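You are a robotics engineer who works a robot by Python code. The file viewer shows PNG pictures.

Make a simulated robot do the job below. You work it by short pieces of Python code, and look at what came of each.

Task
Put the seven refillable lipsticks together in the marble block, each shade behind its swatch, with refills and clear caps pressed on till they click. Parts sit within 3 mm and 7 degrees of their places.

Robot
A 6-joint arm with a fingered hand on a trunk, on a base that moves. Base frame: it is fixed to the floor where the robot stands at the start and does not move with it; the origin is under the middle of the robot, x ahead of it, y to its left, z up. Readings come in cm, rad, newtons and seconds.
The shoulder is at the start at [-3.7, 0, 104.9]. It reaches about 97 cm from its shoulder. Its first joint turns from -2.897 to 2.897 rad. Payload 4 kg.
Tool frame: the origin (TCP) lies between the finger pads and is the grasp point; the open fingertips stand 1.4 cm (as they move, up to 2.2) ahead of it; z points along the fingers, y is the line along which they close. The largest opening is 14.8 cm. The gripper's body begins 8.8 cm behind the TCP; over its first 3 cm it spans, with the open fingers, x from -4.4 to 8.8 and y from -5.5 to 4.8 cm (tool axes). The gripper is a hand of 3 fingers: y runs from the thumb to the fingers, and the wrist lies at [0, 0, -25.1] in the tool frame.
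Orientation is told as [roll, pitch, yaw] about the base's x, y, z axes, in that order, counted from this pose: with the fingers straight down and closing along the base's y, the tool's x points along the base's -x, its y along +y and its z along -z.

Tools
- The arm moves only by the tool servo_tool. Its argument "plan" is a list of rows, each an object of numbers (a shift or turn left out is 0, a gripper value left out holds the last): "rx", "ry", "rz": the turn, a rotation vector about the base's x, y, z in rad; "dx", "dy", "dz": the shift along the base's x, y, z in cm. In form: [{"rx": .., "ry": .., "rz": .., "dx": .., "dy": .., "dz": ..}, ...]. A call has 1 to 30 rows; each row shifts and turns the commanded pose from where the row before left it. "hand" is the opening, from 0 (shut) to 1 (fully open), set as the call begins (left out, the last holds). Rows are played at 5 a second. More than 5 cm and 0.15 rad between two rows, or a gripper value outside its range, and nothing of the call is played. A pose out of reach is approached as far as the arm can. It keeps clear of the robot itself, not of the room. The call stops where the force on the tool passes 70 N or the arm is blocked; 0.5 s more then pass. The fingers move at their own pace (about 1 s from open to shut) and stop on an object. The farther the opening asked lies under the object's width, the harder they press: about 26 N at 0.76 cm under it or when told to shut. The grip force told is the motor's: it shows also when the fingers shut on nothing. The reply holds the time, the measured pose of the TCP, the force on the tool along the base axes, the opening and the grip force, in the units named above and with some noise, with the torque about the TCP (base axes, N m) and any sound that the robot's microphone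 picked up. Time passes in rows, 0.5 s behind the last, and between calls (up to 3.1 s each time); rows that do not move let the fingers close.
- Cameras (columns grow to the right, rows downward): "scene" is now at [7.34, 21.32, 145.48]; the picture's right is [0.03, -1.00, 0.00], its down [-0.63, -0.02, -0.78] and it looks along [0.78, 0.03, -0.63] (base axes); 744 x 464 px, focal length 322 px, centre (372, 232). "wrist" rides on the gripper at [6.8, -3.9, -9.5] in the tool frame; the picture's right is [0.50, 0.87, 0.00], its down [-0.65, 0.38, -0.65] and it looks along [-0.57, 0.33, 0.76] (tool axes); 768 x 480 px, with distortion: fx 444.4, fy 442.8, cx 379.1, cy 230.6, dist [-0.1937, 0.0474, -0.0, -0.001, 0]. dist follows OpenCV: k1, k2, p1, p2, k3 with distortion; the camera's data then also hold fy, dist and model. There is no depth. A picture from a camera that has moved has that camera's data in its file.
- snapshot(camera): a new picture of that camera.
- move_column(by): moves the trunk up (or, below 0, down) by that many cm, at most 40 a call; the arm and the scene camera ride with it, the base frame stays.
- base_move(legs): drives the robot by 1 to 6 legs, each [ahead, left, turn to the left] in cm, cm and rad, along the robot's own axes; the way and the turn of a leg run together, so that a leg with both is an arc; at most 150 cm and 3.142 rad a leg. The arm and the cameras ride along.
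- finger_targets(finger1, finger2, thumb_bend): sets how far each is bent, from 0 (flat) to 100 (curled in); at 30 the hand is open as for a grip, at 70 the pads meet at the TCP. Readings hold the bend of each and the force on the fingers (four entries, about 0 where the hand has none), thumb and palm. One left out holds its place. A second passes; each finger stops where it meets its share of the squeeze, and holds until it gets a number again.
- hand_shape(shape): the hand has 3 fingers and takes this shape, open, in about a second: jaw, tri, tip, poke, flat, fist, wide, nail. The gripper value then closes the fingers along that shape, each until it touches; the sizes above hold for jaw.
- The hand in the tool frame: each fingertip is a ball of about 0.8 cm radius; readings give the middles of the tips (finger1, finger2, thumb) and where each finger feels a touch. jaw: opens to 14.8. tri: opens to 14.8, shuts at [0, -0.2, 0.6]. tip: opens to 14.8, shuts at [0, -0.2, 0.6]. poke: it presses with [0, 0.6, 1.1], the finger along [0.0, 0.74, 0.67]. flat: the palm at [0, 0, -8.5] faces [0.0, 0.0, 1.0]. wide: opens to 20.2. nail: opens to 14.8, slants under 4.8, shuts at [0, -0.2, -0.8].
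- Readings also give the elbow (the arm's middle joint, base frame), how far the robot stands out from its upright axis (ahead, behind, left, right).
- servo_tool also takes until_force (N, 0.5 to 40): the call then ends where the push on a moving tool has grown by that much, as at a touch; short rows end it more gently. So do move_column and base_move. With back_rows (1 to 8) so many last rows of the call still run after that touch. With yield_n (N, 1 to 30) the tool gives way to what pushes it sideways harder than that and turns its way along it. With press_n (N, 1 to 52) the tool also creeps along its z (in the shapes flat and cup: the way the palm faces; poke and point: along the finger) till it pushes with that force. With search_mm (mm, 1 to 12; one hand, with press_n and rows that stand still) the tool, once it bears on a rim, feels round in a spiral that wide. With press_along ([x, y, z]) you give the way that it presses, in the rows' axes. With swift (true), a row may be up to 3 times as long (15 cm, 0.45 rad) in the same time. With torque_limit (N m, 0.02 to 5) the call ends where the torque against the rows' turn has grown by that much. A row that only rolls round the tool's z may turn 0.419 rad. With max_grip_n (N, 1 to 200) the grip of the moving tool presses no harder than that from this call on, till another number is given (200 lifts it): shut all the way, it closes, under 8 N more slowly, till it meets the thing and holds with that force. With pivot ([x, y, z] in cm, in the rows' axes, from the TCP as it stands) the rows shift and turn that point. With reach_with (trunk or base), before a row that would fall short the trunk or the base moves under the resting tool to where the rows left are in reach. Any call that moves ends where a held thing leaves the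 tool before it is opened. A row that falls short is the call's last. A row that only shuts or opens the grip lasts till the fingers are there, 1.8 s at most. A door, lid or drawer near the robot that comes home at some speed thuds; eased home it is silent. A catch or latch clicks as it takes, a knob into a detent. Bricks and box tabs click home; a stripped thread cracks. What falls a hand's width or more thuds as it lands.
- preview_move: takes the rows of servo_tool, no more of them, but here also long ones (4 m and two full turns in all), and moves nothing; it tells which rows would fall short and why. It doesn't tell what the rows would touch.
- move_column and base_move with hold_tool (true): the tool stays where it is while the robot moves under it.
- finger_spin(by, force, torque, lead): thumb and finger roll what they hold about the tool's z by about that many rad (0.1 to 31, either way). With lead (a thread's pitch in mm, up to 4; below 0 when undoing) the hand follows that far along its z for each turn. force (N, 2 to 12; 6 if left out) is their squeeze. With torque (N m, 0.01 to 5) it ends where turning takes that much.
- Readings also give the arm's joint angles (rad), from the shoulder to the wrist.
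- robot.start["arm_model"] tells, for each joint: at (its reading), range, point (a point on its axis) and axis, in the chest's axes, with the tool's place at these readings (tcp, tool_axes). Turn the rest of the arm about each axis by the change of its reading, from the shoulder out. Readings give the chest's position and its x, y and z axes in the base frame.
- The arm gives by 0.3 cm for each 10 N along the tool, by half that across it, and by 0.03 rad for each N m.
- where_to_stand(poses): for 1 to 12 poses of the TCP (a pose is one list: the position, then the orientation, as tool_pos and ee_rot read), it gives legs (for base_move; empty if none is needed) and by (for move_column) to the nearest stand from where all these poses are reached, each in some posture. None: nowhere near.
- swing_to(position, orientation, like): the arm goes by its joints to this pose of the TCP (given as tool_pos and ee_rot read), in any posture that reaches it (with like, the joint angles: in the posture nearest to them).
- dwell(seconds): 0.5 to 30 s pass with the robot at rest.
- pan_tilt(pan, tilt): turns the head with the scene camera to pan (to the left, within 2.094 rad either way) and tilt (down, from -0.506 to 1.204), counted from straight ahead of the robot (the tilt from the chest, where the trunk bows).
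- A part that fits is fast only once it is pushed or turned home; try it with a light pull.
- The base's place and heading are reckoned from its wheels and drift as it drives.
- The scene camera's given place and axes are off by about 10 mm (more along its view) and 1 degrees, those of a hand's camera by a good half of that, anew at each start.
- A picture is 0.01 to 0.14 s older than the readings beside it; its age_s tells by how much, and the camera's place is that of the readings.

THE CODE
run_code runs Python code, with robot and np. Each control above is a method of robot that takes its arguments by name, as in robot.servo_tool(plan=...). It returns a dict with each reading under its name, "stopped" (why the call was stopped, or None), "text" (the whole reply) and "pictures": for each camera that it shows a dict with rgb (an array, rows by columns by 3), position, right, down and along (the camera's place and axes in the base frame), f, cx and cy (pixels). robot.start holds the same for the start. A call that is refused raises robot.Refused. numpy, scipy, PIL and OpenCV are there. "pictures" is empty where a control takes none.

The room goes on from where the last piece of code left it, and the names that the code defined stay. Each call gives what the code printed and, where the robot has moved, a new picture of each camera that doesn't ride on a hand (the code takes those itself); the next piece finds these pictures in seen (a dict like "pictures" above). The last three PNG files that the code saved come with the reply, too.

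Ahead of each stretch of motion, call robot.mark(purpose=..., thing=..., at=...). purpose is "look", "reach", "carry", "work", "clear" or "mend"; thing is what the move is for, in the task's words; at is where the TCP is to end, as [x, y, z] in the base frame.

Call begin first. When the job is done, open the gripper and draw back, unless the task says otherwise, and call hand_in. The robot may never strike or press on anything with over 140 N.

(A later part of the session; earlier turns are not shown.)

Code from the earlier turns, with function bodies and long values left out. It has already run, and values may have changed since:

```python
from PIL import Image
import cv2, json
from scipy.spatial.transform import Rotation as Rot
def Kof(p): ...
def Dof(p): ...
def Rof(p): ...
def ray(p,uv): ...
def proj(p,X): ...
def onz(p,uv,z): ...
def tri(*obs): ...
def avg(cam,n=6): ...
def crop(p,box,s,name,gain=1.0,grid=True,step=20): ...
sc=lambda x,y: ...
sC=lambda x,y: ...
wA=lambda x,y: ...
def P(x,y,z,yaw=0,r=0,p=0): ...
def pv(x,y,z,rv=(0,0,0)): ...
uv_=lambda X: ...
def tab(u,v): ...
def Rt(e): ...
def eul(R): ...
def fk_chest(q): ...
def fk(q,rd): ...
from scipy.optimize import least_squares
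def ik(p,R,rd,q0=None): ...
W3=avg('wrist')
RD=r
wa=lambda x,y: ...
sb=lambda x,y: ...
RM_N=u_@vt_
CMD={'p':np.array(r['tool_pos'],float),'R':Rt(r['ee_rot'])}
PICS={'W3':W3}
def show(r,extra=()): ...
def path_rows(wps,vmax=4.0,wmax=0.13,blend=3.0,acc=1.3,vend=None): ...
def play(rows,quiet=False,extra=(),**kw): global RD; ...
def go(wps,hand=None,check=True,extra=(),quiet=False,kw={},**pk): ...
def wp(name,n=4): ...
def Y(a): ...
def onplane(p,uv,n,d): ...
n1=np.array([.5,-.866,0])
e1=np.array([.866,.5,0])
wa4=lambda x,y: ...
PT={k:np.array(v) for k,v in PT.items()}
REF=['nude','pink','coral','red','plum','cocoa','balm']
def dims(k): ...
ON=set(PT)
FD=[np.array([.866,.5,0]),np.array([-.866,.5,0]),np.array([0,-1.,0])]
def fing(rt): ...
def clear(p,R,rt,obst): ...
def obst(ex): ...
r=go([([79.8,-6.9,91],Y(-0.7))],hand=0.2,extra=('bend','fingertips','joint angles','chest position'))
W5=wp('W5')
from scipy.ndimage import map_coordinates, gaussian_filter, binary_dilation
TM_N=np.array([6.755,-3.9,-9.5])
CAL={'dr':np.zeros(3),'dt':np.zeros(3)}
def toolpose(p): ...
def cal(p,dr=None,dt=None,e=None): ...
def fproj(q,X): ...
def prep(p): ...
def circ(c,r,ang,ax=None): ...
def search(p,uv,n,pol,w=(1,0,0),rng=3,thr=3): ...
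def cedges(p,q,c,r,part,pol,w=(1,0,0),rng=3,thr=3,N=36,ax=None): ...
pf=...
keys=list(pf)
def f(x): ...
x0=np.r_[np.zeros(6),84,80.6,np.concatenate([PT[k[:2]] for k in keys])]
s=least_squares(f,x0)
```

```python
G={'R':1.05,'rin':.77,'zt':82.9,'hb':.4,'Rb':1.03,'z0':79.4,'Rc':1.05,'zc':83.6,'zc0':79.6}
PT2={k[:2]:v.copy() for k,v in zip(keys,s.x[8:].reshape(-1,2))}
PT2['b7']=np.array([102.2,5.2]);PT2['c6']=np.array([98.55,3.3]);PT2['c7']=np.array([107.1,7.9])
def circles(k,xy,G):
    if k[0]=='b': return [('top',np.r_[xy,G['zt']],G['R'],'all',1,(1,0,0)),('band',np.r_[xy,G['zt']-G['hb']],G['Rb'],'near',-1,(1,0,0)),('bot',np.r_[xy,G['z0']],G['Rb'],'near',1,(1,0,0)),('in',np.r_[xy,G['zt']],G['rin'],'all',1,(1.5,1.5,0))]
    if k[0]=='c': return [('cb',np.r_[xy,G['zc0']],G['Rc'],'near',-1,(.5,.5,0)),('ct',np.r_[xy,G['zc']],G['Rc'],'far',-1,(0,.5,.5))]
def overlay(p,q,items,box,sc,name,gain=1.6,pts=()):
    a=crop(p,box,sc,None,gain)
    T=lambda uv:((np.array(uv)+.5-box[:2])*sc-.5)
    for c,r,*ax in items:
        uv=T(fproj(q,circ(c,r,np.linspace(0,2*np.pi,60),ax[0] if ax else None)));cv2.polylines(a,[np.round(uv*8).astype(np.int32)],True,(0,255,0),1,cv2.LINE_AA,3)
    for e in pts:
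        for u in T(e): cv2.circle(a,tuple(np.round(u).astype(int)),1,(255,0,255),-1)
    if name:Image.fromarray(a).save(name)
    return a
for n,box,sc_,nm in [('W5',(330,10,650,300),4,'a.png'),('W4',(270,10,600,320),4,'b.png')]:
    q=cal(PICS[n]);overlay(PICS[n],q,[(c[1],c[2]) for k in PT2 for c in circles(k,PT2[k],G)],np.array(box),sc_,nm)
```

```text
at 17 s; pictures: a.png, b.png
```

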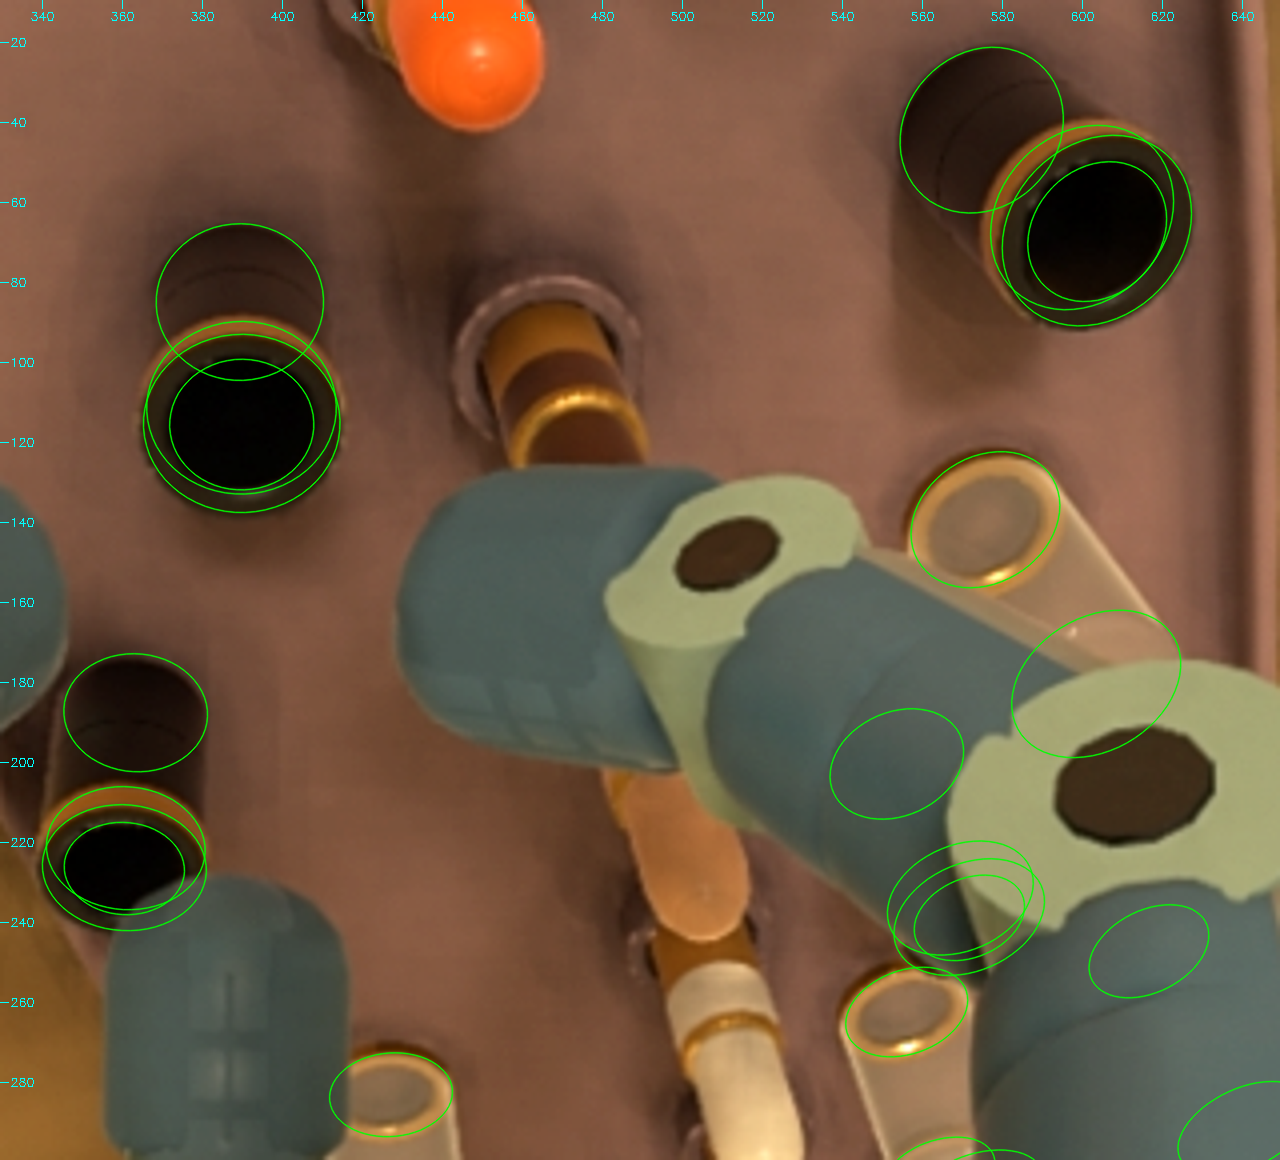

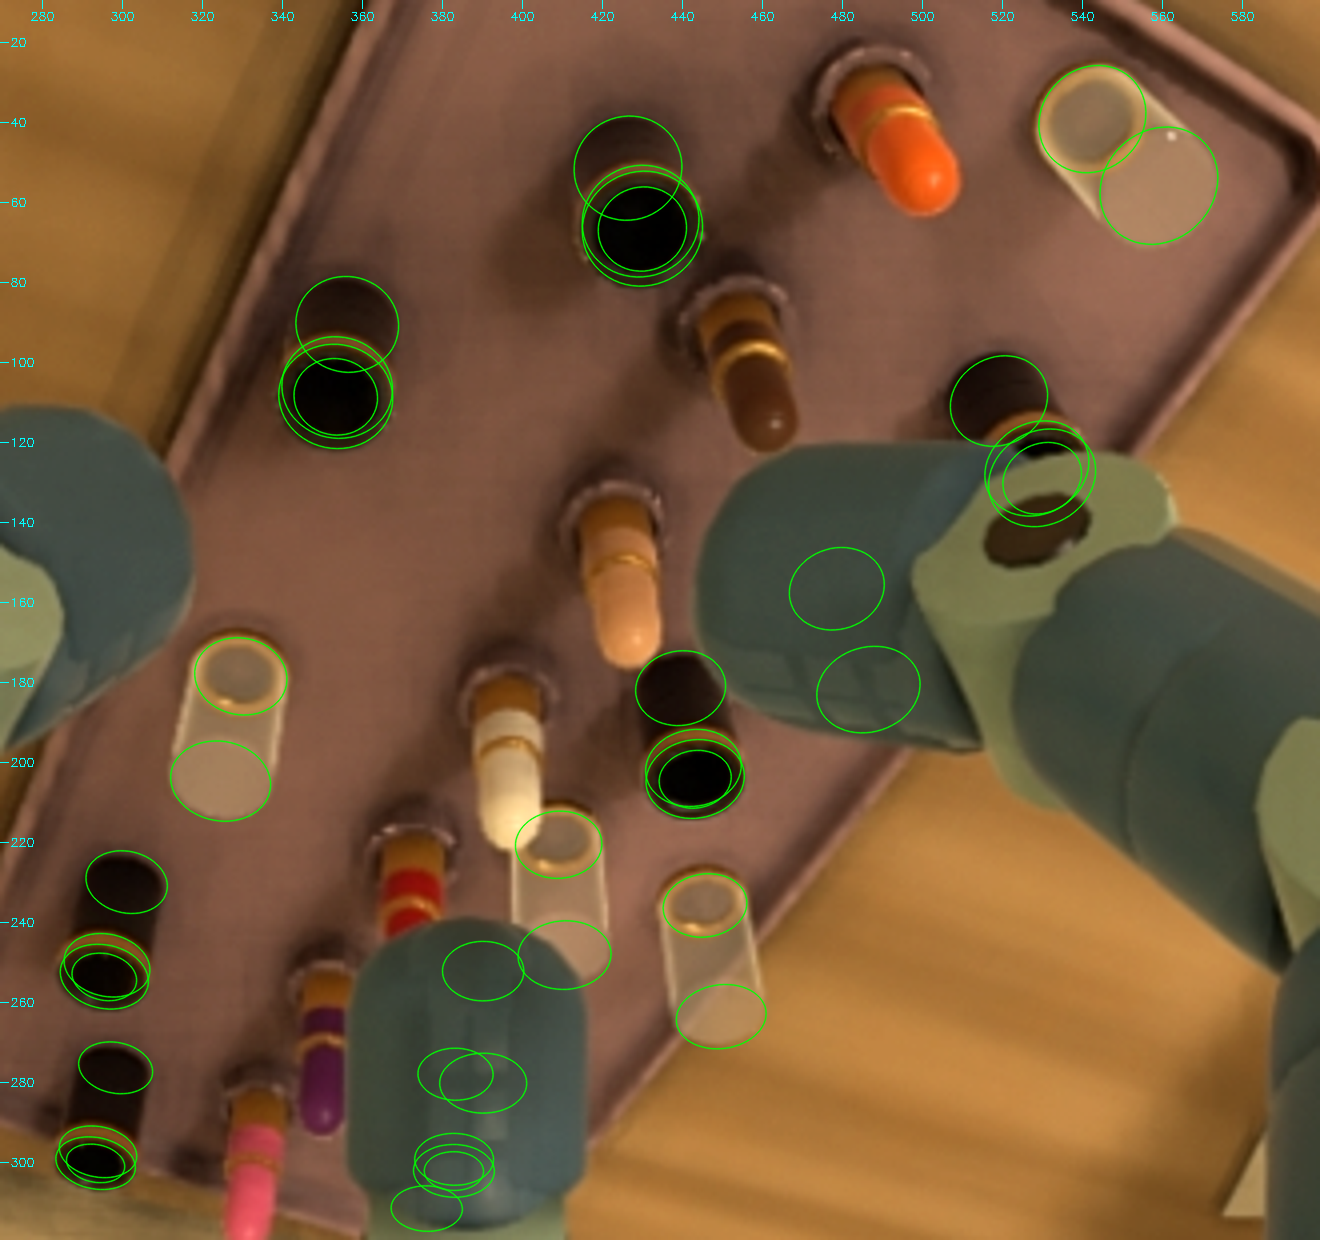

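```python
VIS={'W3':['b1','b2','b3','b4','b5','b6','b7','c1','c2','c3','c4','c5','c6','c7'],'W4':['b1','b2','b3','b4','b5','b6','c1','c3','c4','c5'],'W5':['b1','b2','b3','b5','b6','c2','c3']}
ERR={}
def bundle(VIS,freeG,its=3,sp=.08,sr=.002,freecal=True,verbose=True,extra=None,dzs=.01):
    names=list(VIS);ks=sorted({k for v in VIS.values() for k in v})
    for n in names: ERR.setdefault(n,np.zeros(6))
    for it in range(its):
        E=[]
        for n in names:
            q=cal(PICS[n],e=ERR[n])
            for k in VIS[n]:
                for j,(nm,c,rr,part,pol,w) in enumerate(circles(k,PT2[k],G)):
                    a,e,nn=cedges(PICS[n],q,c,rr,part,pol,w,rng=3 if it==0 else 2)
                    if len(a)>3:E.append((n,k,j,a,e,nn))
        def un(x):
            g=dict(G);g.update(zip(freeG,x[6:6+len(freeG)]));o=6+len(freeG)
            pt={k:x[o+2*i:o+2*i+2] for i,k in enumerate(ks)};o+=2*len(ks)
            return g,pt,{n:x[o+6*i:o+6*i+6] for i,n in enumerate(names)}
        def f(x):
            g,pt,er=un(x);qs={n:cal(PICS[n],x[:3],x[3:6],er[n]) for n in names};res=[]
            for n,k,j,a,e,nn in E:
                c=circles(k,pt[k],g)[j];d=((fproj(qs[n],circ(c[1],c[2],a))-e)*nn).sum(1)
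                res.append(np.sign(d)*np.sqrt(2*.25*(np.sqrt(1+d*d/.25)-1))/1.0)
            for n in names:res.append(er[n]/np.r_[[sp]*3,[sr]*3])
            res.append(np.r_[x[:3]/.012,x[3:5]/.5,x[5]/dzs] if freecal else (x[:6]-np.r_[CAL['dr'],CAL['dt']])*1e4)
            if extra:res.append(extra(x[:3],x[3:6]))
            return np.concatenate(res)
        x0=np.r_[CAL['dr'],CAL['dt'],[G[g] for g in freeG],np.concatenate([PT2[k] for k in ks]),np.concatenate([ERR[n] for n in names])]
        s=least_squares(f,x0,x_scale='jac',max_nfev=12);g,pt,er=un(s.x);G.update(g);PT2.update(pt);ERR.update(er);CAL['dr'],CAL['dt']=s.x[:3],s.x[3:6]
    sd=np.sqrt(np.diag(np.linalg.pinv(s.jac.T@s.jac)))
    if verbose:
        print('rms',np.sqrt(np.mean(s.fun**2)),'cal',s.x[:6].round(4).tolist(),'sd',sd[:6].round(4).tolist());print({k:round(float(v),3) for k,v in G.items()});print(pt,sd[6+len(freeG):8+len(freeG)])
        for n in names:print(n,ERR[n].round(4).tolist(),'tool_pos-cam',np.array(PICS[n]['rd']['tool_pos'])-toolpose(PICS[n])[0],Rot.from_matrix(Rt(PICS[n]['rd']['ee_rot'])@toolpose(PICS[n])[1].T).as_rotvec().round(4).tolist())
    return E
E=bundle(VIS,list(G))
def toolcam(dr=None,dt=None):
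    dr=CAL['dr'] if dr is None else dr; dt=CAL['dt'] if dt is None else dt
    q=dict(W5);q['position']=TM_N+dt;q['right'],q['down'],q['along']=(Rot.from_rotvec(dr).as_matrix()@RM_N).T;return q
Wt=toolcam()
for a,b in [((156,196.5),(613.5,206)),((283.5,164),(511.5,148)),((70.5,188),(714,197.5)),((95,85),(682,92.5))]:
    X=onplane(Wt,a,np.array([1,0,0]),1.0);X2=onplane(Wt,b,n1,1.0);print('thumb',-X[1],X[2],'f1',X2@e1,X2[2])
print(fproj(Wt,np.array(RD['fingertips'])),fproj(Wt,np.array([[-.866*5.5,.5*5.5,-3.8],[-.866*8.2,4.1,.6]])))
```

```text
rms 0.45258245968048183 cal [0.0096, -0.0004, 0.0016, -0.1474, -0.1887, -0.0] sd [0.002, 0.002, 0.0096, 0.1491, 0.196, 0.01]
{'R': 1.04, 'rin': 0.862, 'zt': 83.186, 'hb': 0.487, 'Rb': 1.093, 'z0': 79.911, 'Rc': 1.085, 'zc': 83.911, 'zc0': 80.084}
{'b1': array([79.525,  2.241]), 'b2': array([80.447, -6.844]), 'b3': array([86.269, -9.332]), 'b4': array([89.062,  1.799]), 'b5': array([101.796,  -5.598]), 'b6': array([107.954,  -2.539]), 'b7': array([102.207,   5.112]), 'c1': array([74.143, -0.548]), 'c2': array([84.868,  2.529]), 'c3': array([94.461, -6.639]), 'c4': array([94.049,  2.075]), 'c5': array([93.467,  6.294]), 'c6': array([98.435,  3.17 ]), 'c7': array([107.039,   7.682])} [0.181 0.158]
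W3 [0.0008, -0.0213, -0.0491, -0.0016, 0.001, 0.0005] tool_pos-cam [ 0.046 -0.063 -0.089] [0.0009, -0.0004, 0.0015]
W4 [0.0119, 0.0335, 0.1072, 0.0008, -0.0004, -0.0007] tool_pos-cam [ 0.122 -0.043  0.139] [0.0003, -0.0025, -0.0018]
W5 [-0.0127, -0.0122, -0.0581, -0.0008, -0.0009, 0.0002] tool_pos-cam [ 0.025 -0.147  0.075] [-0.0017, -0.0013, -0.001]
thumb 5.318028549711617 -3.6730259234168487 f1 4.9543801600969495 -3.6466906050488834
thumb 3.393507281475709 -1.1560041100313097 f1 3.7245090223711634 -0.665670719213205
thumb 6.565559253625153 -4.263869688434907 f1 6.441317507134139 -4.349994920431615
thumb 7.7024653742548095 -1.3409228058755644 f1 7.519971933588147 -1.3466782918894644
[[459.584 173.522]
 [389.822 260.069]
 [317.98  172.843]] [[389.07  438.682]
 [387.503 364.477]]
at 17 s; pictures: none, as the robot has not moved
```

```python
def tip_edges(p,tips,q,a=.95,b=.8):
    out=[]
    img=gaussian_filter(p['rgb'].astype(float),(.6,.6,0));pp={'rgb':p['rgb'],'f32':img,'fm':np.zeros(img.shape[:2],bool)}
    for i,c in enumerate(np.array(tips)):
        rr=np.linalg.norm(c[:2]);d=FD[i];lat=np.cross([0,0,1],d)
        dirv=(np.array([0,0,1.])*.72-d*.69) if rr<4 else (np.array([0,0,1.])*.97+d*.22)
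        A=np.c_[lat,d,[0,0,1]]@np.diag([a,b,b]);v=np.linalg.solve(A,q['position']-c);L=np.linalg.norm(v);v/=L
        e1_=np.cross(v,[1,0,0]);e1_/=np.linalg.norm(e1_);e2_=np.cross(v,e1_);an=np.linspace(0,2*np.pi,72,endpoint=False)
        S=lambda an:(v/L+np.sqrt(1-1/L**2)*(np.outer(np.cos(an),e1_)+np.outer(np.sin(an),e2_)))
        s_=S(an);X=c+s_@A.T;keep=((X-c)@dirv)>0.0
        uv=fproj(q,X);t=fproj(q,c+S(an+.01)@A.T)-uv;n=np.c_[t[:,1],-t[:,0]];n/=np.linalg.norm(n,axis=1)[:,None];n*=np.sign(((uv-fproj(q,c))*n).sum(1))[:,None]
        e,ok=search(pp,uv,n,1,(1,0,-1),rng=9,thr=4);ok&=keep
        out.append((c,np.c_[lat,d,[0,0,1]],s_[ok],e[ok],n[ok]))
    return out
TE=tip_edges(W5,PICS['W5']['rd']['fingertips'],Wt)+tip_edges(W3,[[7.09,4.09,.6],[-7.09,4.09,.6],[0,-8.2,.6]],Wt)
a=overlay(W5,Wt,[],np.array((240,100,540,330)),4,'a.png',pts=[t[3] for t in TE[:3]]+[fproj(Wt,t[0]+(t[2]*[.95,.8,.8])@t[1].T) for t in TE[:3]])
def ft(x,sig=1):
    q=toolcam(x[:3],x[3:6]);return np.concatenate([((fproj(q,c+(s_*[x[6],x[7],x[7]])@A.T)-e)*n).sum(1) for c,A,s_,e,n in TE])
s=least_squares(lambda x:np.r_[ft(x),(x[:2]-CAL['dr'][:2])/.001,x[2]/.005],np.r_[CAL['dr'],CAL['dt'],.95,.8],loss='soft_l1');print(s.x,np.sqrt(np.mean(s.fun**2)),[len(t[3]) for t in TE])
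```

```text
[ 0.01  -0.002 -0.003 -0.283 -0.068 -0.109  0.922  0.797] 2.7973817424286653 [28, 26, 19, 14, 23, 7]
at 17 s; pictures: a.png
```

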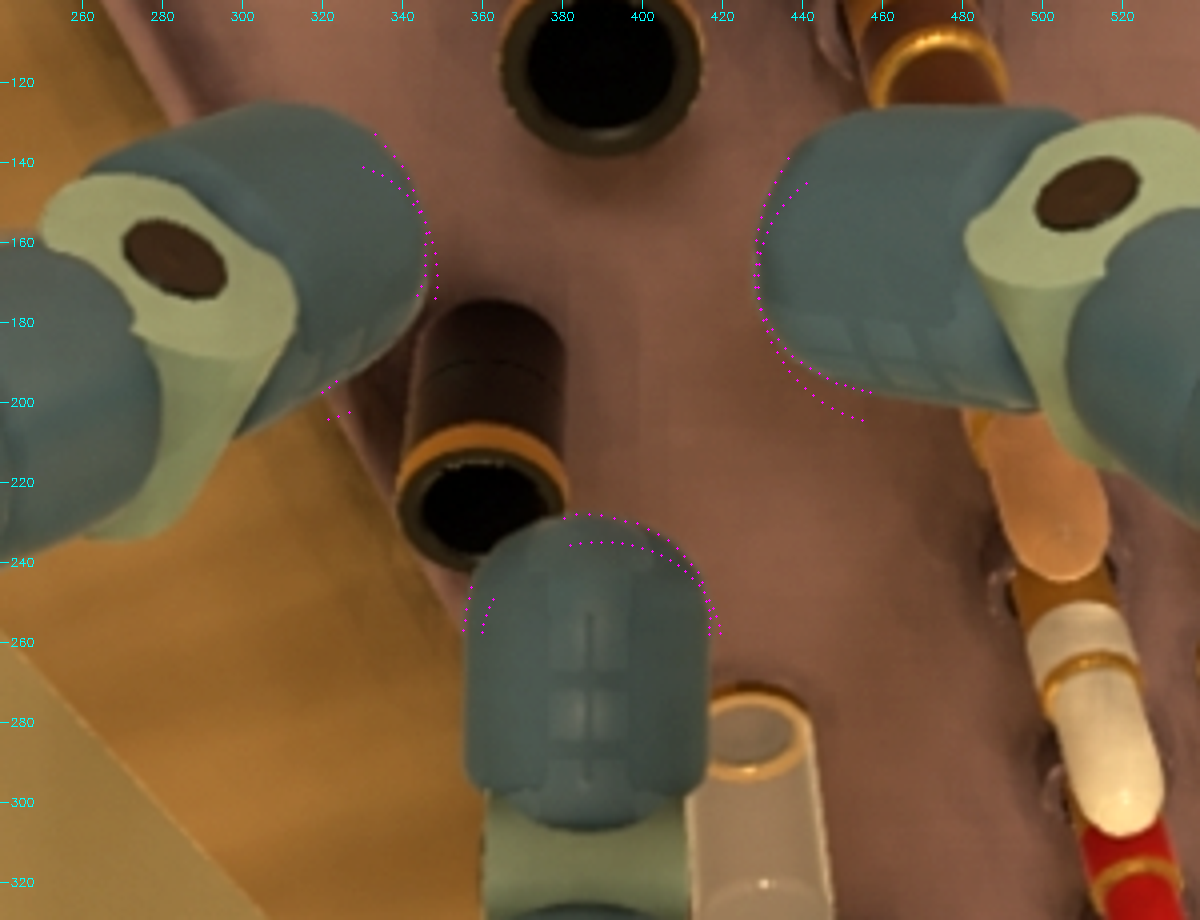

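```python
prior=lambda dr,dt:np.r_[(dt-[-.27,-.08,-.11])/.06,(dr[2]+.003)/.003]
E=bundle(VIS,list(G),extra=prior,dzs=.5)
off=np.mean([PT2[k]-PT[k] for k in PT2],0);print(off)
# refills: tip hemisphere centres
rp={'coral':{'W3':wa(1104,440),'W4':wa4(1000,107),'W5':wa4(897,51)},'cocoa':{'W3':wa(945,550),'W4':wa4(922,228)},'nude':{'W3':wa(795,661),'W4':wa4(855,338),'W5':wa4(1009,462)},'balm':{'W3':wa(657,761),'W4':wa4(796,430),'W5':wa4(1041,596)},
'red':{'W3':wa(527,854),'W5':wa4(1062,693)},'plum':{'W3':wa(403,944),'W4':wa4(702,575),'W5':wa4(1076,766)},'pink':{'W3':wa(290,1030),'W4':wa4(664,635),'W5':wa4(1088,826)}}
for k,v in rp.items():
    X,e=tri(*[(cal(PICS[n],e=ERR[n]),uv) for n,uv in v.items()]);print(k,X,e);PT2[k]=X[:2]
```

```text
rms 0.38232198283462476 cal [0.0106, -0.0036, -0.0034, -0.2397, -0.0784, -0.1085] sd [0.0018, 0.0018, 0.0027, 0.0553, 0.0546, 0.0596]
{'R': 1.036, 'rin': 1.037, 'zt': 83.463, 'hb': 0.493, 'Rb': 1.077, 'z0': 80.197, 'Rc': 1.079, 'zc': 84.193, 'zc0': 80.384}
{'b1': array([79.588,  2.246]), 'b2': array([80.567, -6.767]), 'b3': array([86.369, -9.214]), 'b4': array([89.098,  1.873]), 'b5': array([101.859,  -5.415]), 'b6': array([107.99 ,  -2.315]), 'b7': array([102.212,   5.283]), 'c1': array([74.255, -0.556]), 'c2': array([84.913,  2.572]), 'c3': array([94.525, -6.486]), 'c4': array([94.07 ,  2.189]), 'c5': array([93.468,  6.383]), 'c6': array([98.447,  3.316]), 'c7': array([107.032,   7.882])} [0.085 0.098]
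W3 [-0.0174, -0.0587, -0.0736, -0.0021, 0.0001, -0.0] tool_pos-cam [ 0.046 -0.063 -0.089] [0.0009, -0.0004, 0.0015]
W4 [0.0224, 0.0205, 0.0978, 0.0007, -0.0005, -0.001] tool_pos-cam [ 0.122 -0.043  0.139] [0.0003, -0.0025, -0.0018]
W5 [-0.0049, 0.0382, -0.0241, 0.0001, -0.0013, 0.0012] tool_pos-cam [ 0.025 -0.147  0.075] [-0.0017, -0.0013, -0.001]
[0.86  0.277]
coral [76.628 -4.18  84.979] [0.04, 0.06, 0.06]
cocoa [81.499 -3.328 84.971] [0.01, 0.01]
nude [86.491 -2.254 84.872] [0.02, 0.01, 0.03]
balm [91.303 -1.385 85.049] [0.02, 0.01, 0.03]
red [96.142 -0.489 85.068] [0.04, 0.04]
plum [101.131   0.466  84.951] [0.03, 0.05, 0.02]
pink [106.092   1.422  85.02 ] [0.04, 0.03, 0.04]
at 17 s; pictures: none, as the robot has not moved
```

```python
_c=circles
def circles(k,xy,G): return [c for c in _c(k,xy,G) if c[0]!='in']
G['rin']=.77
PT.update({k:v.copy() for k,v in PT2.items()})
def dims(k): return (0.7,85.5) if k in REF else ((1.07,83.5) if k[0]=='b' else (1.08,84.3))
def fing(rt):
    ch=np.array([[rt,.55,.92],[rt+1.3,-.9,1.0],[4.75+.24*rt,-3.7,1.08],[4.0,-9.5,1.2]]);out=[]
    for i in range(3):
        for t in np.linspace(0,1,7): out.append(ch[i]*(1-t)+ch[i+1]*t)
    out=np.array(out)
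    return np.vstack([np.c_[np.outer(out[:,0],d)[:,:2],out[:,1],out[:,2]] for d in FD])
for k in ['b1','b2','b3','b4','b5','b6','b7']:
    L=[(round(float(a),2),*clear(np.r_[PT[k],83.4],Y(a),2.25,obst(k))) for a in np.arange(-1.3,.85,.05)]
    print(k,sorted(L,key=lambda t:-t[1])[:6])
print(clear(np.r_[PT['b2'],83.4],Y(-.7),2.25,obst('b2')))
r=go([([80.55,-6.83,87.5],None),([80.55,-6.83,83.4],None)],vmax=2.5,acc=.8,vend=.4,extra=('fingertips',))
W6=wp('W6');q=cal(W6)
print(toolpose(W6)[0])
overlay(W6,q,[(c[1],c[2]) for k in ['b2','b3','b1'] for c in circles(k,PT2[k],G)],np.array((200,20,600,340)),3.5,'a.png')
```

```text
b1 [(0.7, 0.61, 'c1'), (0.0, 0.49, 'cocoa'), (0.75, 0.49, 'c1'), (0.65, 0.45, 'cocoa'), (-1.3, 0.4, 'c1'), (0.8, 0.39, 'c1')]
b2 [(-0.6, 0.68, 'cocoa'), (-0.65, 0.53, 'cocoa'), (-0.55, 0.5, 'coral'), (-0.7, 0.38, 'cocoa'), (-0.5, 0.3, 'coral'), (-0.75, 0.23, 'cocoa')]
b3 [(-0.65, 1.59, 'nude'), (0.6, 1.59, 'b2'), (-0.6, 1.53, 'cocoa'), (0.55, 1.46, 'b2'), (0.65, 1.46, 'nude'), (-0.55, 1.41, 'cocoa')]
b4 [(-1.0, 0.19, 'balm'), (-0.95, 0.12, 'nude'), (-1.05, 0.01, 'balm'), (-0.9, -0.1, 'nude'), (-1.1, -0.17, 'balm'), (-0.15, -0.18, 'c4')]
b5 [(0.3, 1.74, 'pink'), (0.25, 1.65, 'b6'), (0.35, 1.64, 'pink'), (0.4, 1.57, 'pink'), (0.2, 1.55, 'b6'), (0.45, 1.53, 'pink')]
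b6 [(0.55, 1.82, 'pink'), (0.5, 1.72, 'plum'), (0.6, 1.68, 'pink'), (0.45, 1.55, 'plum'), (0.65, 1.54, 'pink'), (0.4, 1.39, 'plum')]
b7 [(0.35, 0.37, 'c7'), (0.4, 0.34, 'c6'), (0.3, 0.22, 'c7'), (0.45, 0.16, 'c6'), (0.25, 0.09, 'c7'), (0.5, -0.02, 'c6')]
(0.38, 'cocoa')
time:18.2 | tool_pos:[80.64, -6.94, 83.24] | ee_rot:[-0.001, 0.001, -0.7] | contact_force:[-0.1, 0.4, 1.1] | wrist_torque:[0.0, 0.0, 0.03] | grip_width:3.0 | gripper_force:0.0 | fingertips:[[1.94, 1.02, 0.61], [-1.85, 1.07, 0.62], [0.05, -2.32, 0.56]]
   >> joints allow a turn about the tool's z of: [3.491, -2.443]
[80.66  -6.803 83.332]
at 18 s; pictures: scene, a.png
```

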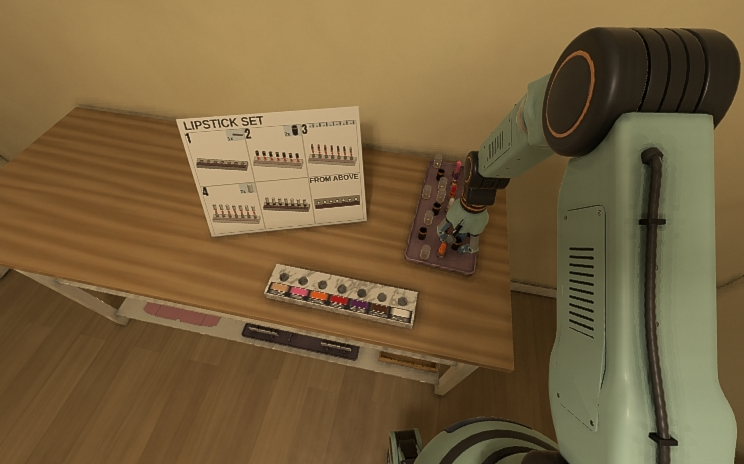

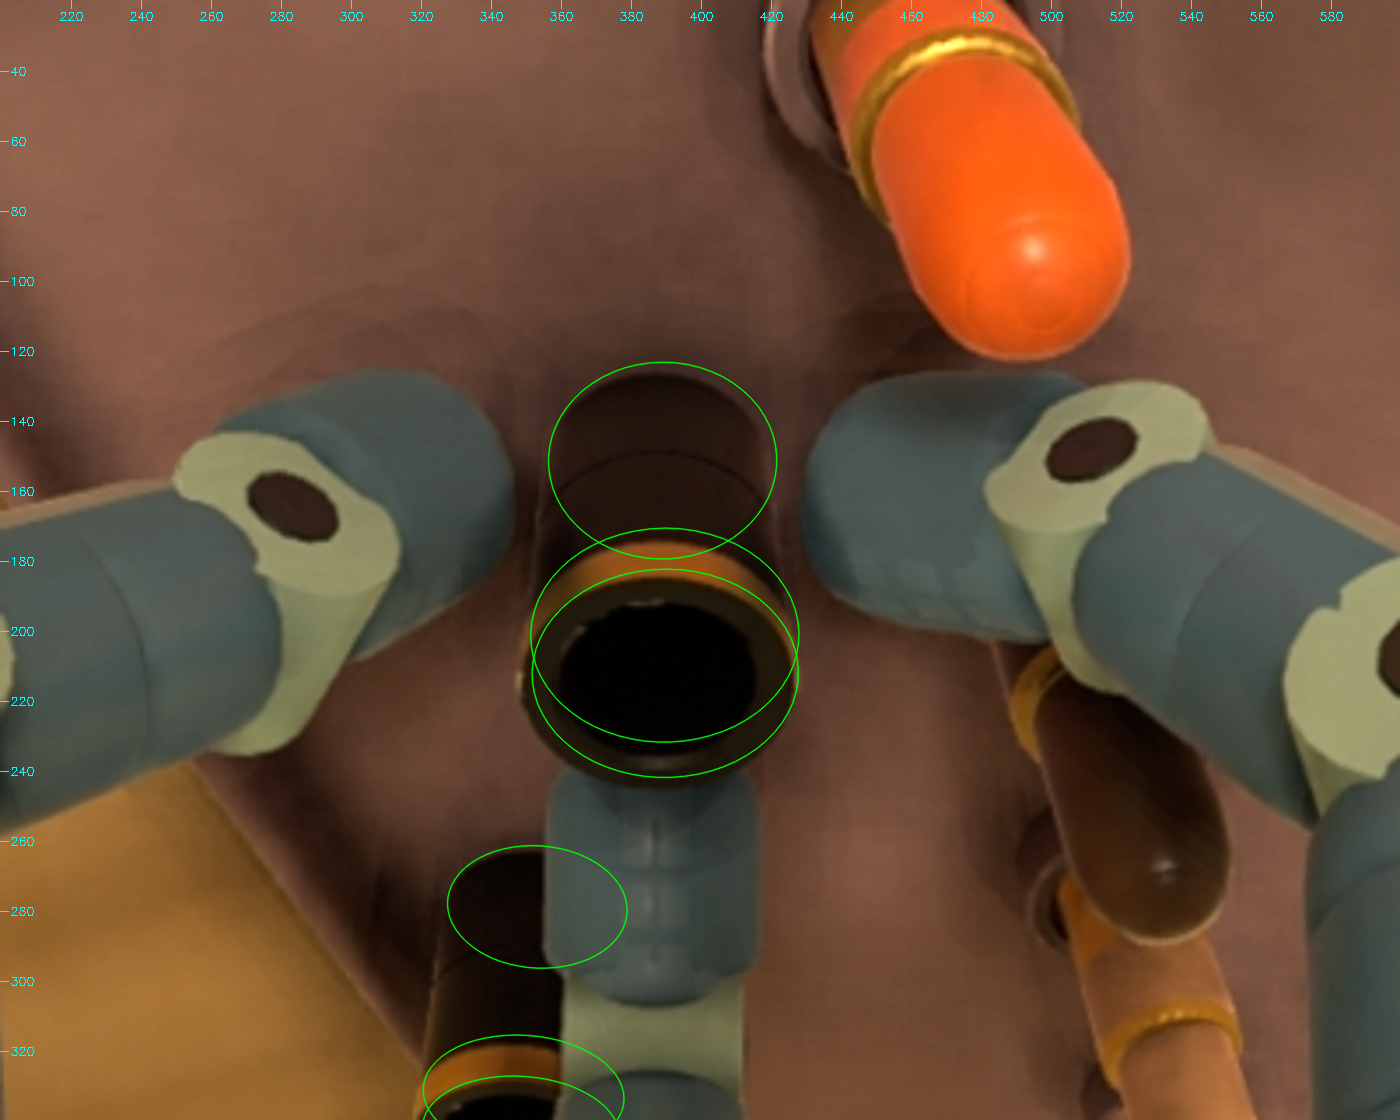

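```python
r=play([dict(dz=0)],hand=0.0,max_grip_n=12,extra=('fingertips','finger forces','bend'))
print(r['text'])
W7=wp('W7');q=cal(W7)
print(toolpose(W7)[0])
overlay(W7,q,[],np.array((280,100,500,300)),6,'a.png',gain=2.0)
```

```text
time:19.3 | tool_pos:[80.62, -6.95, 83.25] | ee_rot:[-0.001, 0.001, -0.7] | contact_force:[0.2, -0.3, -0.3] | wrist_torque:[-0.03, 0.0, 0.01] | grip_width:1.83 | gripper_force:9.1 | fingertips:[[1.41, 0.96, 0.61], [-1.22, 0.72, 0.47], [0.03, -1.74, 0.52]] | finger forces:[7.0, 6.0, 0.1, 0.1, 6.7, 0.1] | bend:[65.0, 67.0, 65.0]
   >> mean force: [0.05, -0.02, 0.18]
   >> touch: [[0.98, 0.55, 0.59], [-0.78, 0.37, 0.53], [0.12, -1.22, 0.59]]
   >> joints allow a turn about the tool's z of: [3.491, -2.443]
time: 19.3
tool_pos: [80.62, -6.95, 83.25]
ee_rot: [-0.001, 0.001, -0.7]
contact_force: [0.2, -0.3, -0.3]
mean force: [0.05, -0.02, 0.18]
wrist_torque: [-0.03, 0.0, 0.01]
grip_width: 1.83
gripper_force: 9.1
shape: jaw
bend: [65.0, 67.0, 65.0]
finger forces: [7.0, 6.0, 0.1, 0.1, 6.7, 0.1]
fingertips: [[1.41, 0.96, 0.61], [-1.22, 0.72, 0.47], [0.03, -1.74, 0.52]]
touch: [[0.98, 0.55, 0.59], [-0.78, 0.37, 0.53], [0.12, -1.22, 0.59]]
joint angles: [0.072, 0.764, 0.0, 1.77, 0.016, 0.508, -0.456]
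elbow: [62.07, -14.91, 136.62]
joints allow a turn about the tool's z of: [3.491, -2.443]
trunk travel left (down, up): [-30.0, 1.7]
robot x, y, heading: [35.59, -27.64, 0.501]
stands out: [54.5, 26.0, 33.8, 26.0]
chest position: [31.48, -29.58, 115.62]
chest axes: [[0.8728, 0.4781, -0.0985], [-0.4804, 0.8771, 0.0], [0.0864, 0.0473, 0.9951]]
head pan, tilt: [-0.049, 0.977]
stops so far: 1
[80.65  -6.812 83.332]
at 19 s; pictures: scene, a.png
```

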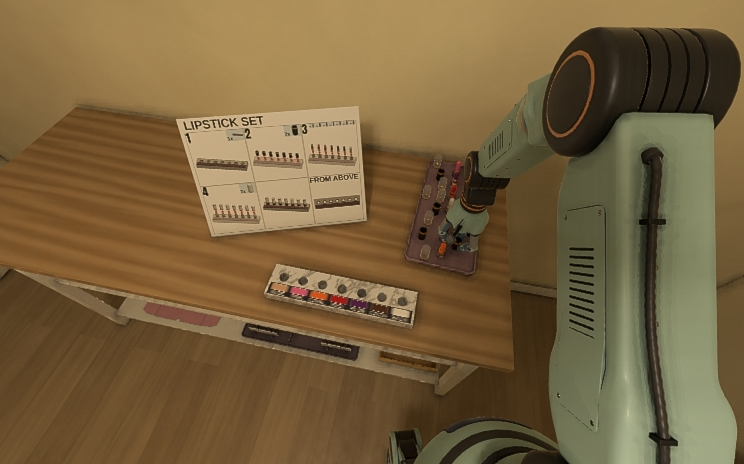

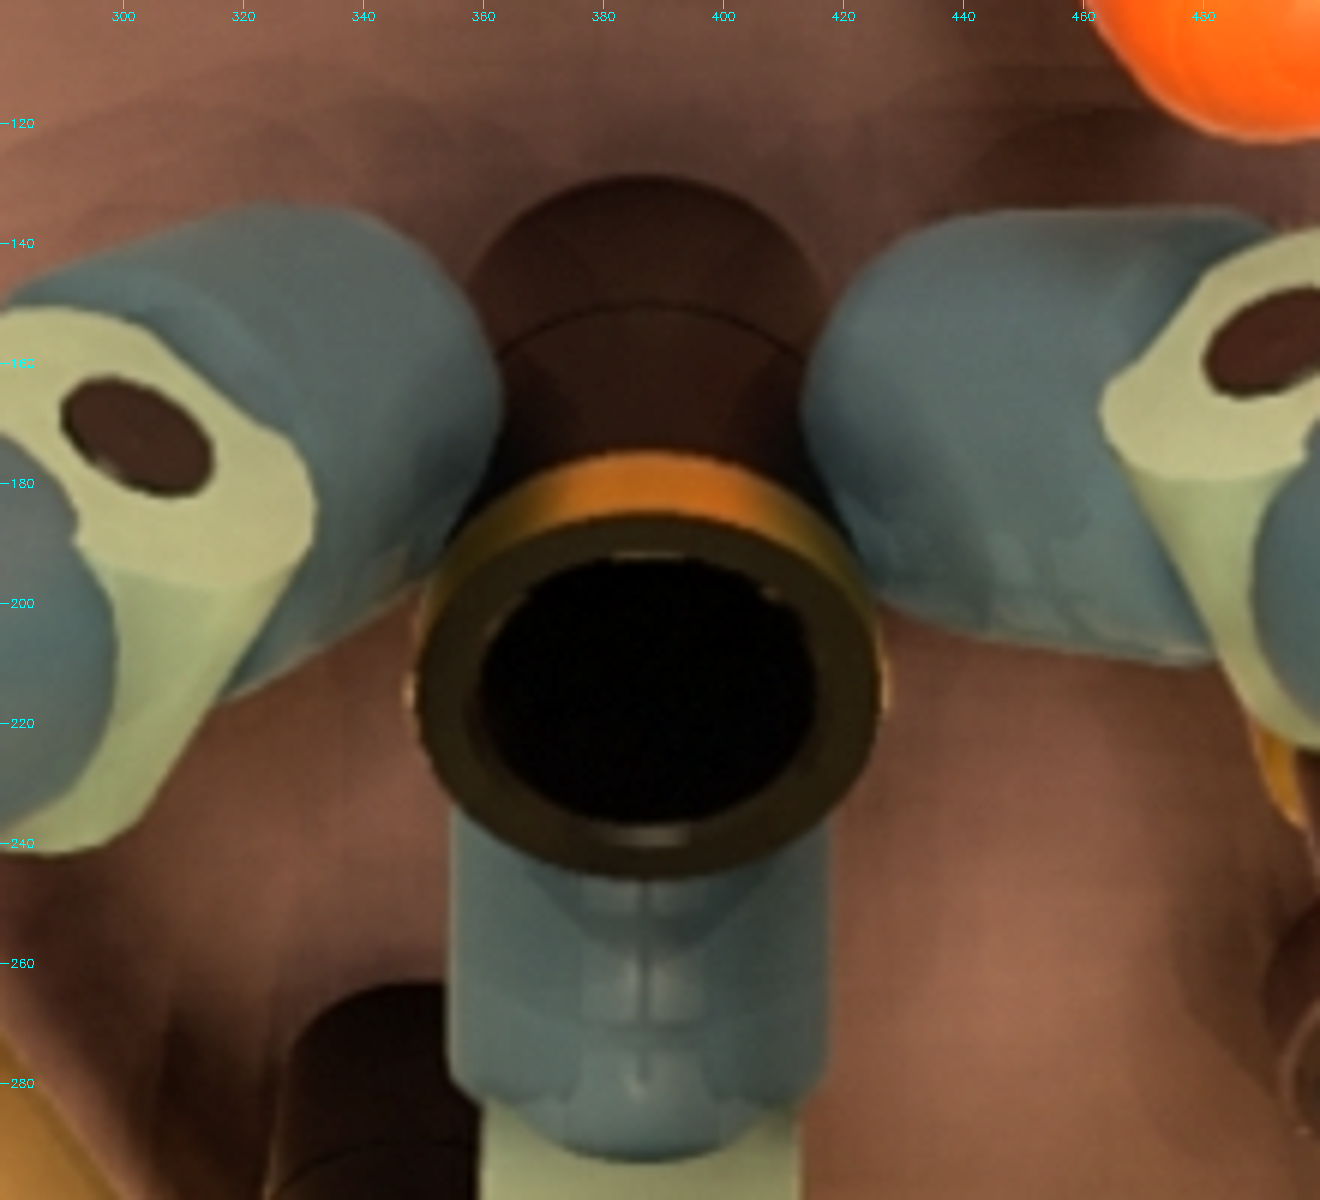

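```python
robot.mark(purpose='carry',thing='lipstick base to the nude hole',at=[52.4,27.6,84.5])
r=go([([80.55,-6.83,92],None),([62,8,95],Y(-.3))],extra=('fingertips','joint angles'))
W8=wp('W8');q=cal(W8)
crop(W8,(0,0,768,480),2,'a.png',1.2,step=40)
```

```text
time:21.9 | tool_pos:[61.98, 7.9, 95.09] | ee_rot:[-0.005, 0.003, -0.299] | contact_force:[0.4, 0.0, -0.8] | wrist_torque:[0.01, 0.01, -0.01] | grip_width:1.72 | gripper_force:8.6 | fingertips:[[1.57, 0.82, 0.63], [-1.22, 0.72, 0.47], [0.03, -1.74, 0.52]] | joint angles:[-0.419, 0.438, 0.0, 1.981, -0.066, 0.639, -0.302]
   >> touch: [[1.1, 0.52, 0.56], [-0.74, 0.48, 0.53], [0.1, -1.22, 0.64]]
   >> joints allow a turn about the tool's z of: [3.316, -2.618]
at 22 s; pictures: scene, a.png
```

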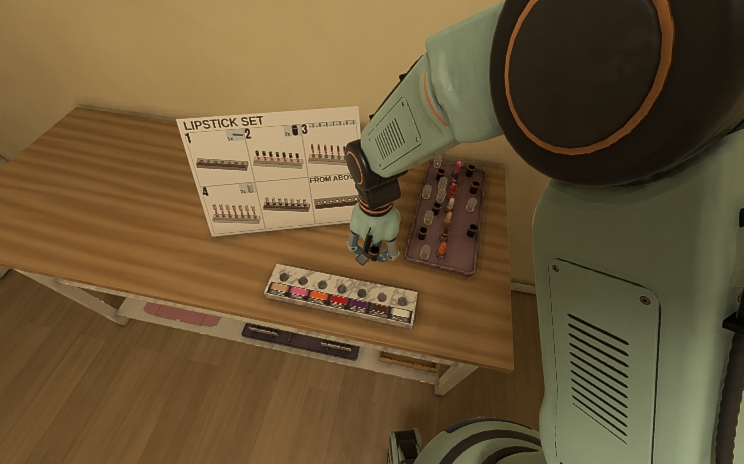

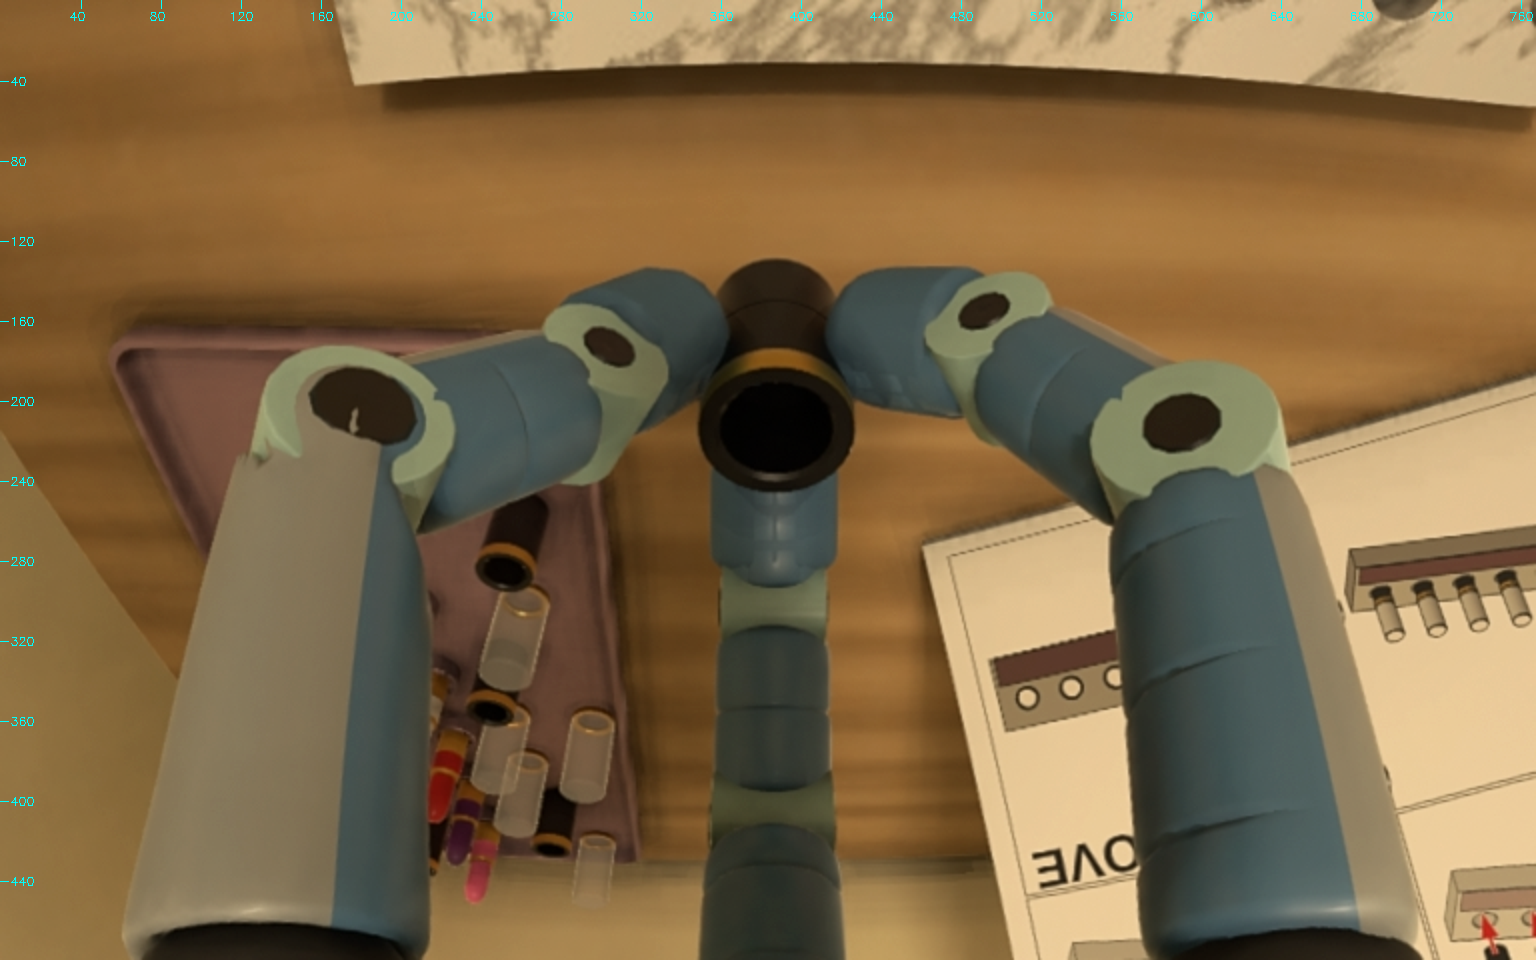

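```python
r=go([([55.6,14,92],None)],extra=('fingertips','joint angles'))
W9=wp('W9');q=cal(W9)
crop(W9,(0,0,768,480),2,'a.png',1.0,step=40)
```

```text
time:23.3 | tool_pos:[55.54, 13.99, 91.97] | ee_rot:[-0.005, 0.004, -0.3] | contact_force:[0.1, 1.3, -0.2] | wrist_torque:[0.0, 0.02, 0.01] | grip_width:1.72 | gripper_force:8.3 | fingertips:[[1.57, 0.82, 0.63], [-1.22, 0.72, 0.47], [0.03, -1.74, 0.52]] | joint angles:[-0.6, 0.538, 0.0, 1.927, -0.093, 0.602, -0.094]
   >> touch: [[1.14, 0.45, 0.68], [-0.67, 0.38, 0.5], [0.1, -1.26, 0.61]]
   >> joints allow a turn about the tool's z of: [2.967, -2.793]
at 23 s; pictures: scene, a.png
```

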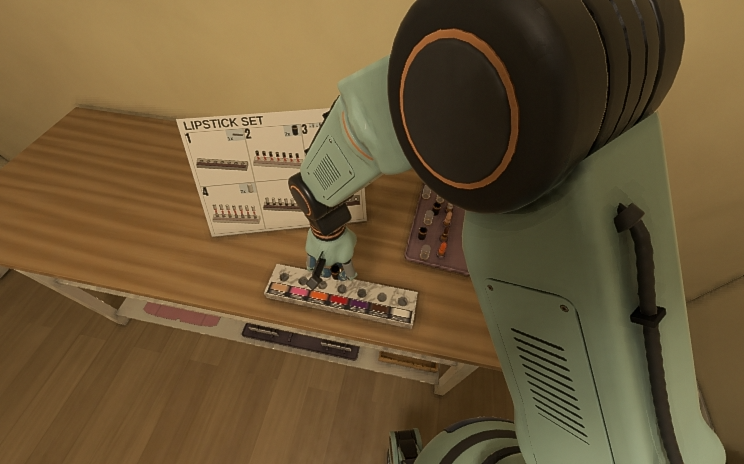

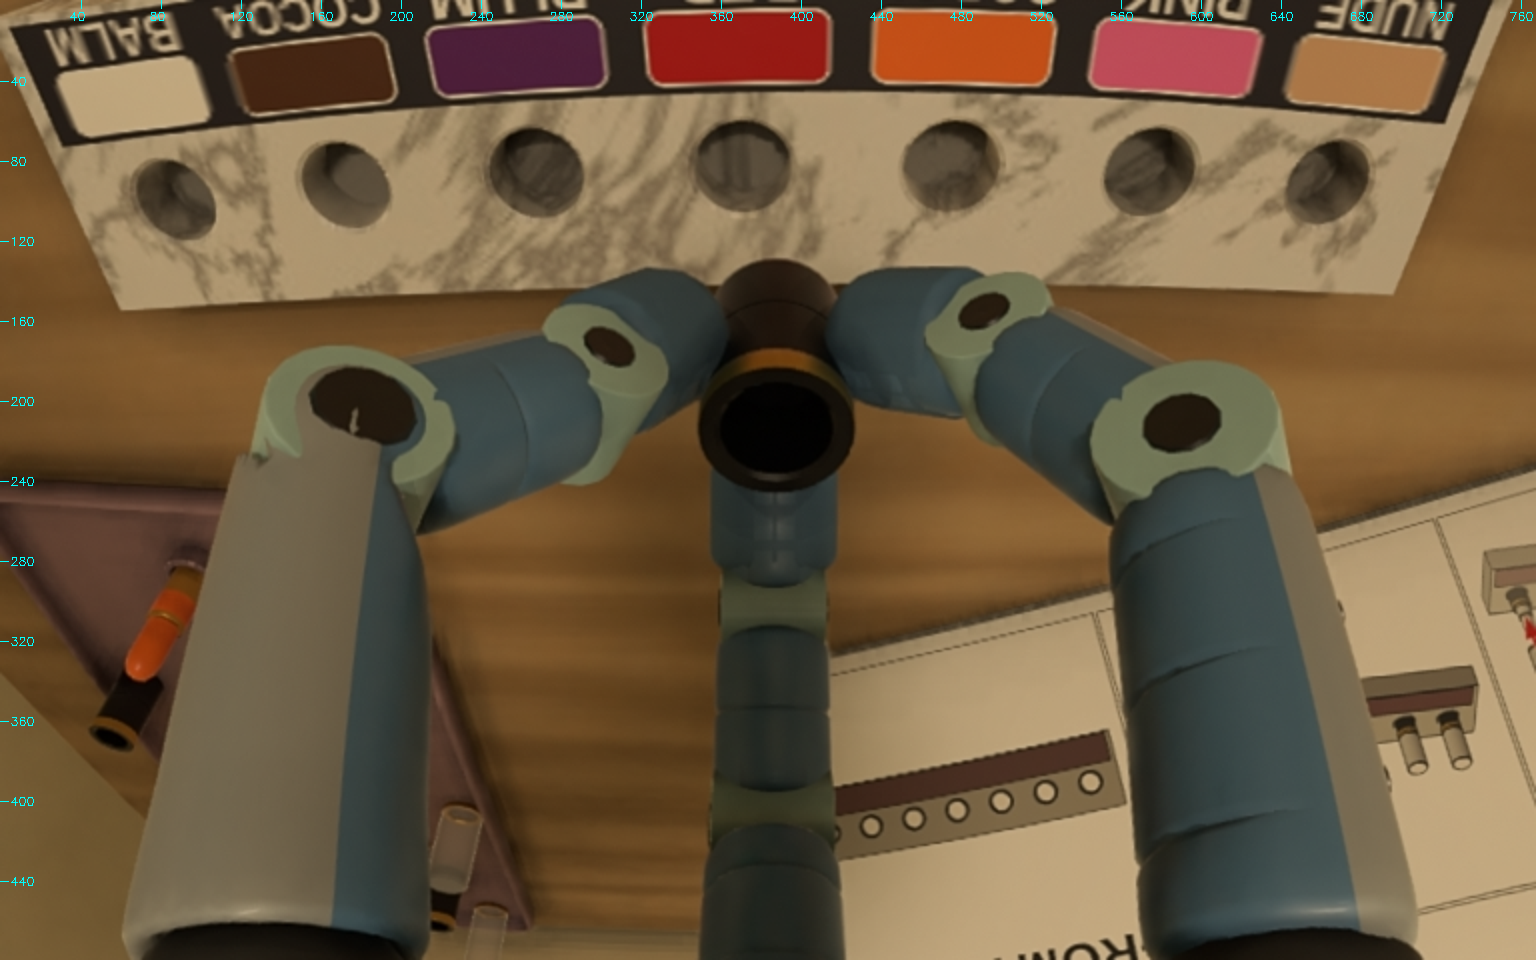

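```python
G.update(zh=82.3,Rh=1.1)
hp={7:(176,199),6:(346,185),5:(537,173),4:(743,166),3:(951,165),2:(1150,171),1:(1327,182)}
q=cal(W9)
for i,uv in hp.items(): PT2[f'h{i}']=onz(q,wa4(*uv),82.3)[:2]
print({k:v for k,v in PT2.items() if k[0]=='h'})
_c2=circles
def circles(k,xy,G):
    if k[0]=='h': return [('rim',np.r_[xy,G['zh']],G['Rh'],'all',1,(.5,.5,0))]
    return _c2(k,xy,G)
HS=[f'h{i}' for i in range(1,8)]
E=bundle({'W9':HS},['Rh'],freecal=False,sp=.001,sr=.00001)
print(np.diff([PT2[h] for h in HS],axis=0),np.linalg.norm(np.diff([PT2[h] for h in HS],axis=0),axis=1))
overlay(W9,cal(W9),[(c[1],c[2]) for k in HS[:4] for c in circles(k,PT2[k],G)],np.array((330,40,710,130)),4,'a.png',gain=1.2,pts=[e[4] for e in E])
crop(W9,(50,40,430,130),4,'b.png',1.3)
```

```text
{'h7': array([59.431, -0.587]), 'h6': array([58.289,  4.051]), 'h5': array([57.114,  8.664]), 'h4': array([55.933, 13.28 ]), 'h3': array([54.749, 17.876]), 'h2': array([53.577, 22.508]), 'h1': array([52.426, 27.097])}
rms 0.23846468502288667 cal [0.0106, -0.0036, -0.0034, -0.2397, -0.0784, -0.1085] sd [0.0001, 0.0001, 0.0001, 0.0001, 0.0001, 0.0001]
{'R': 1.036, 'rin': 0.77, 'zt': 83.463, 'hb': 0.493, 'Rb': 1.077, 'z0': 80.197, 'Rc': 1.079, 'zc': 84.193, 'zc0': 80.384, 'zh': 82.3, 'Rh': 1.114}
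{'h1': array([52.458, 27.136]), 'h2': array([53.622, 22.52 ]), 'h3': array([54.798, 17.904]), 'h4': array([55.968, 13.284]), 'h5': array([57.143,  8.66 ]), 'h6': array([58.32 ,  4.045]), 'h7': array([59.488, -0.599])} [0.015 0.015]
W9 [0.0, 0.0, 0.0, -0.0, -0.0, -0.0] tool_pos-cam [-0.145  0.001 -0.085] [-0.0019, 0.0011, -0.0006]
[[ 1.164 -4.616]
 [ 1.176 -4.616]
 [ 1.17  -4.62 ]
 [ 1.175 -4.625]
 [ 1.176 -4.615]
 [ 1.168 -4.643]] [4.76  4.764 4.765 4.772 4.762 4.788]
at 23 s; pictures: a.png, b.png
```

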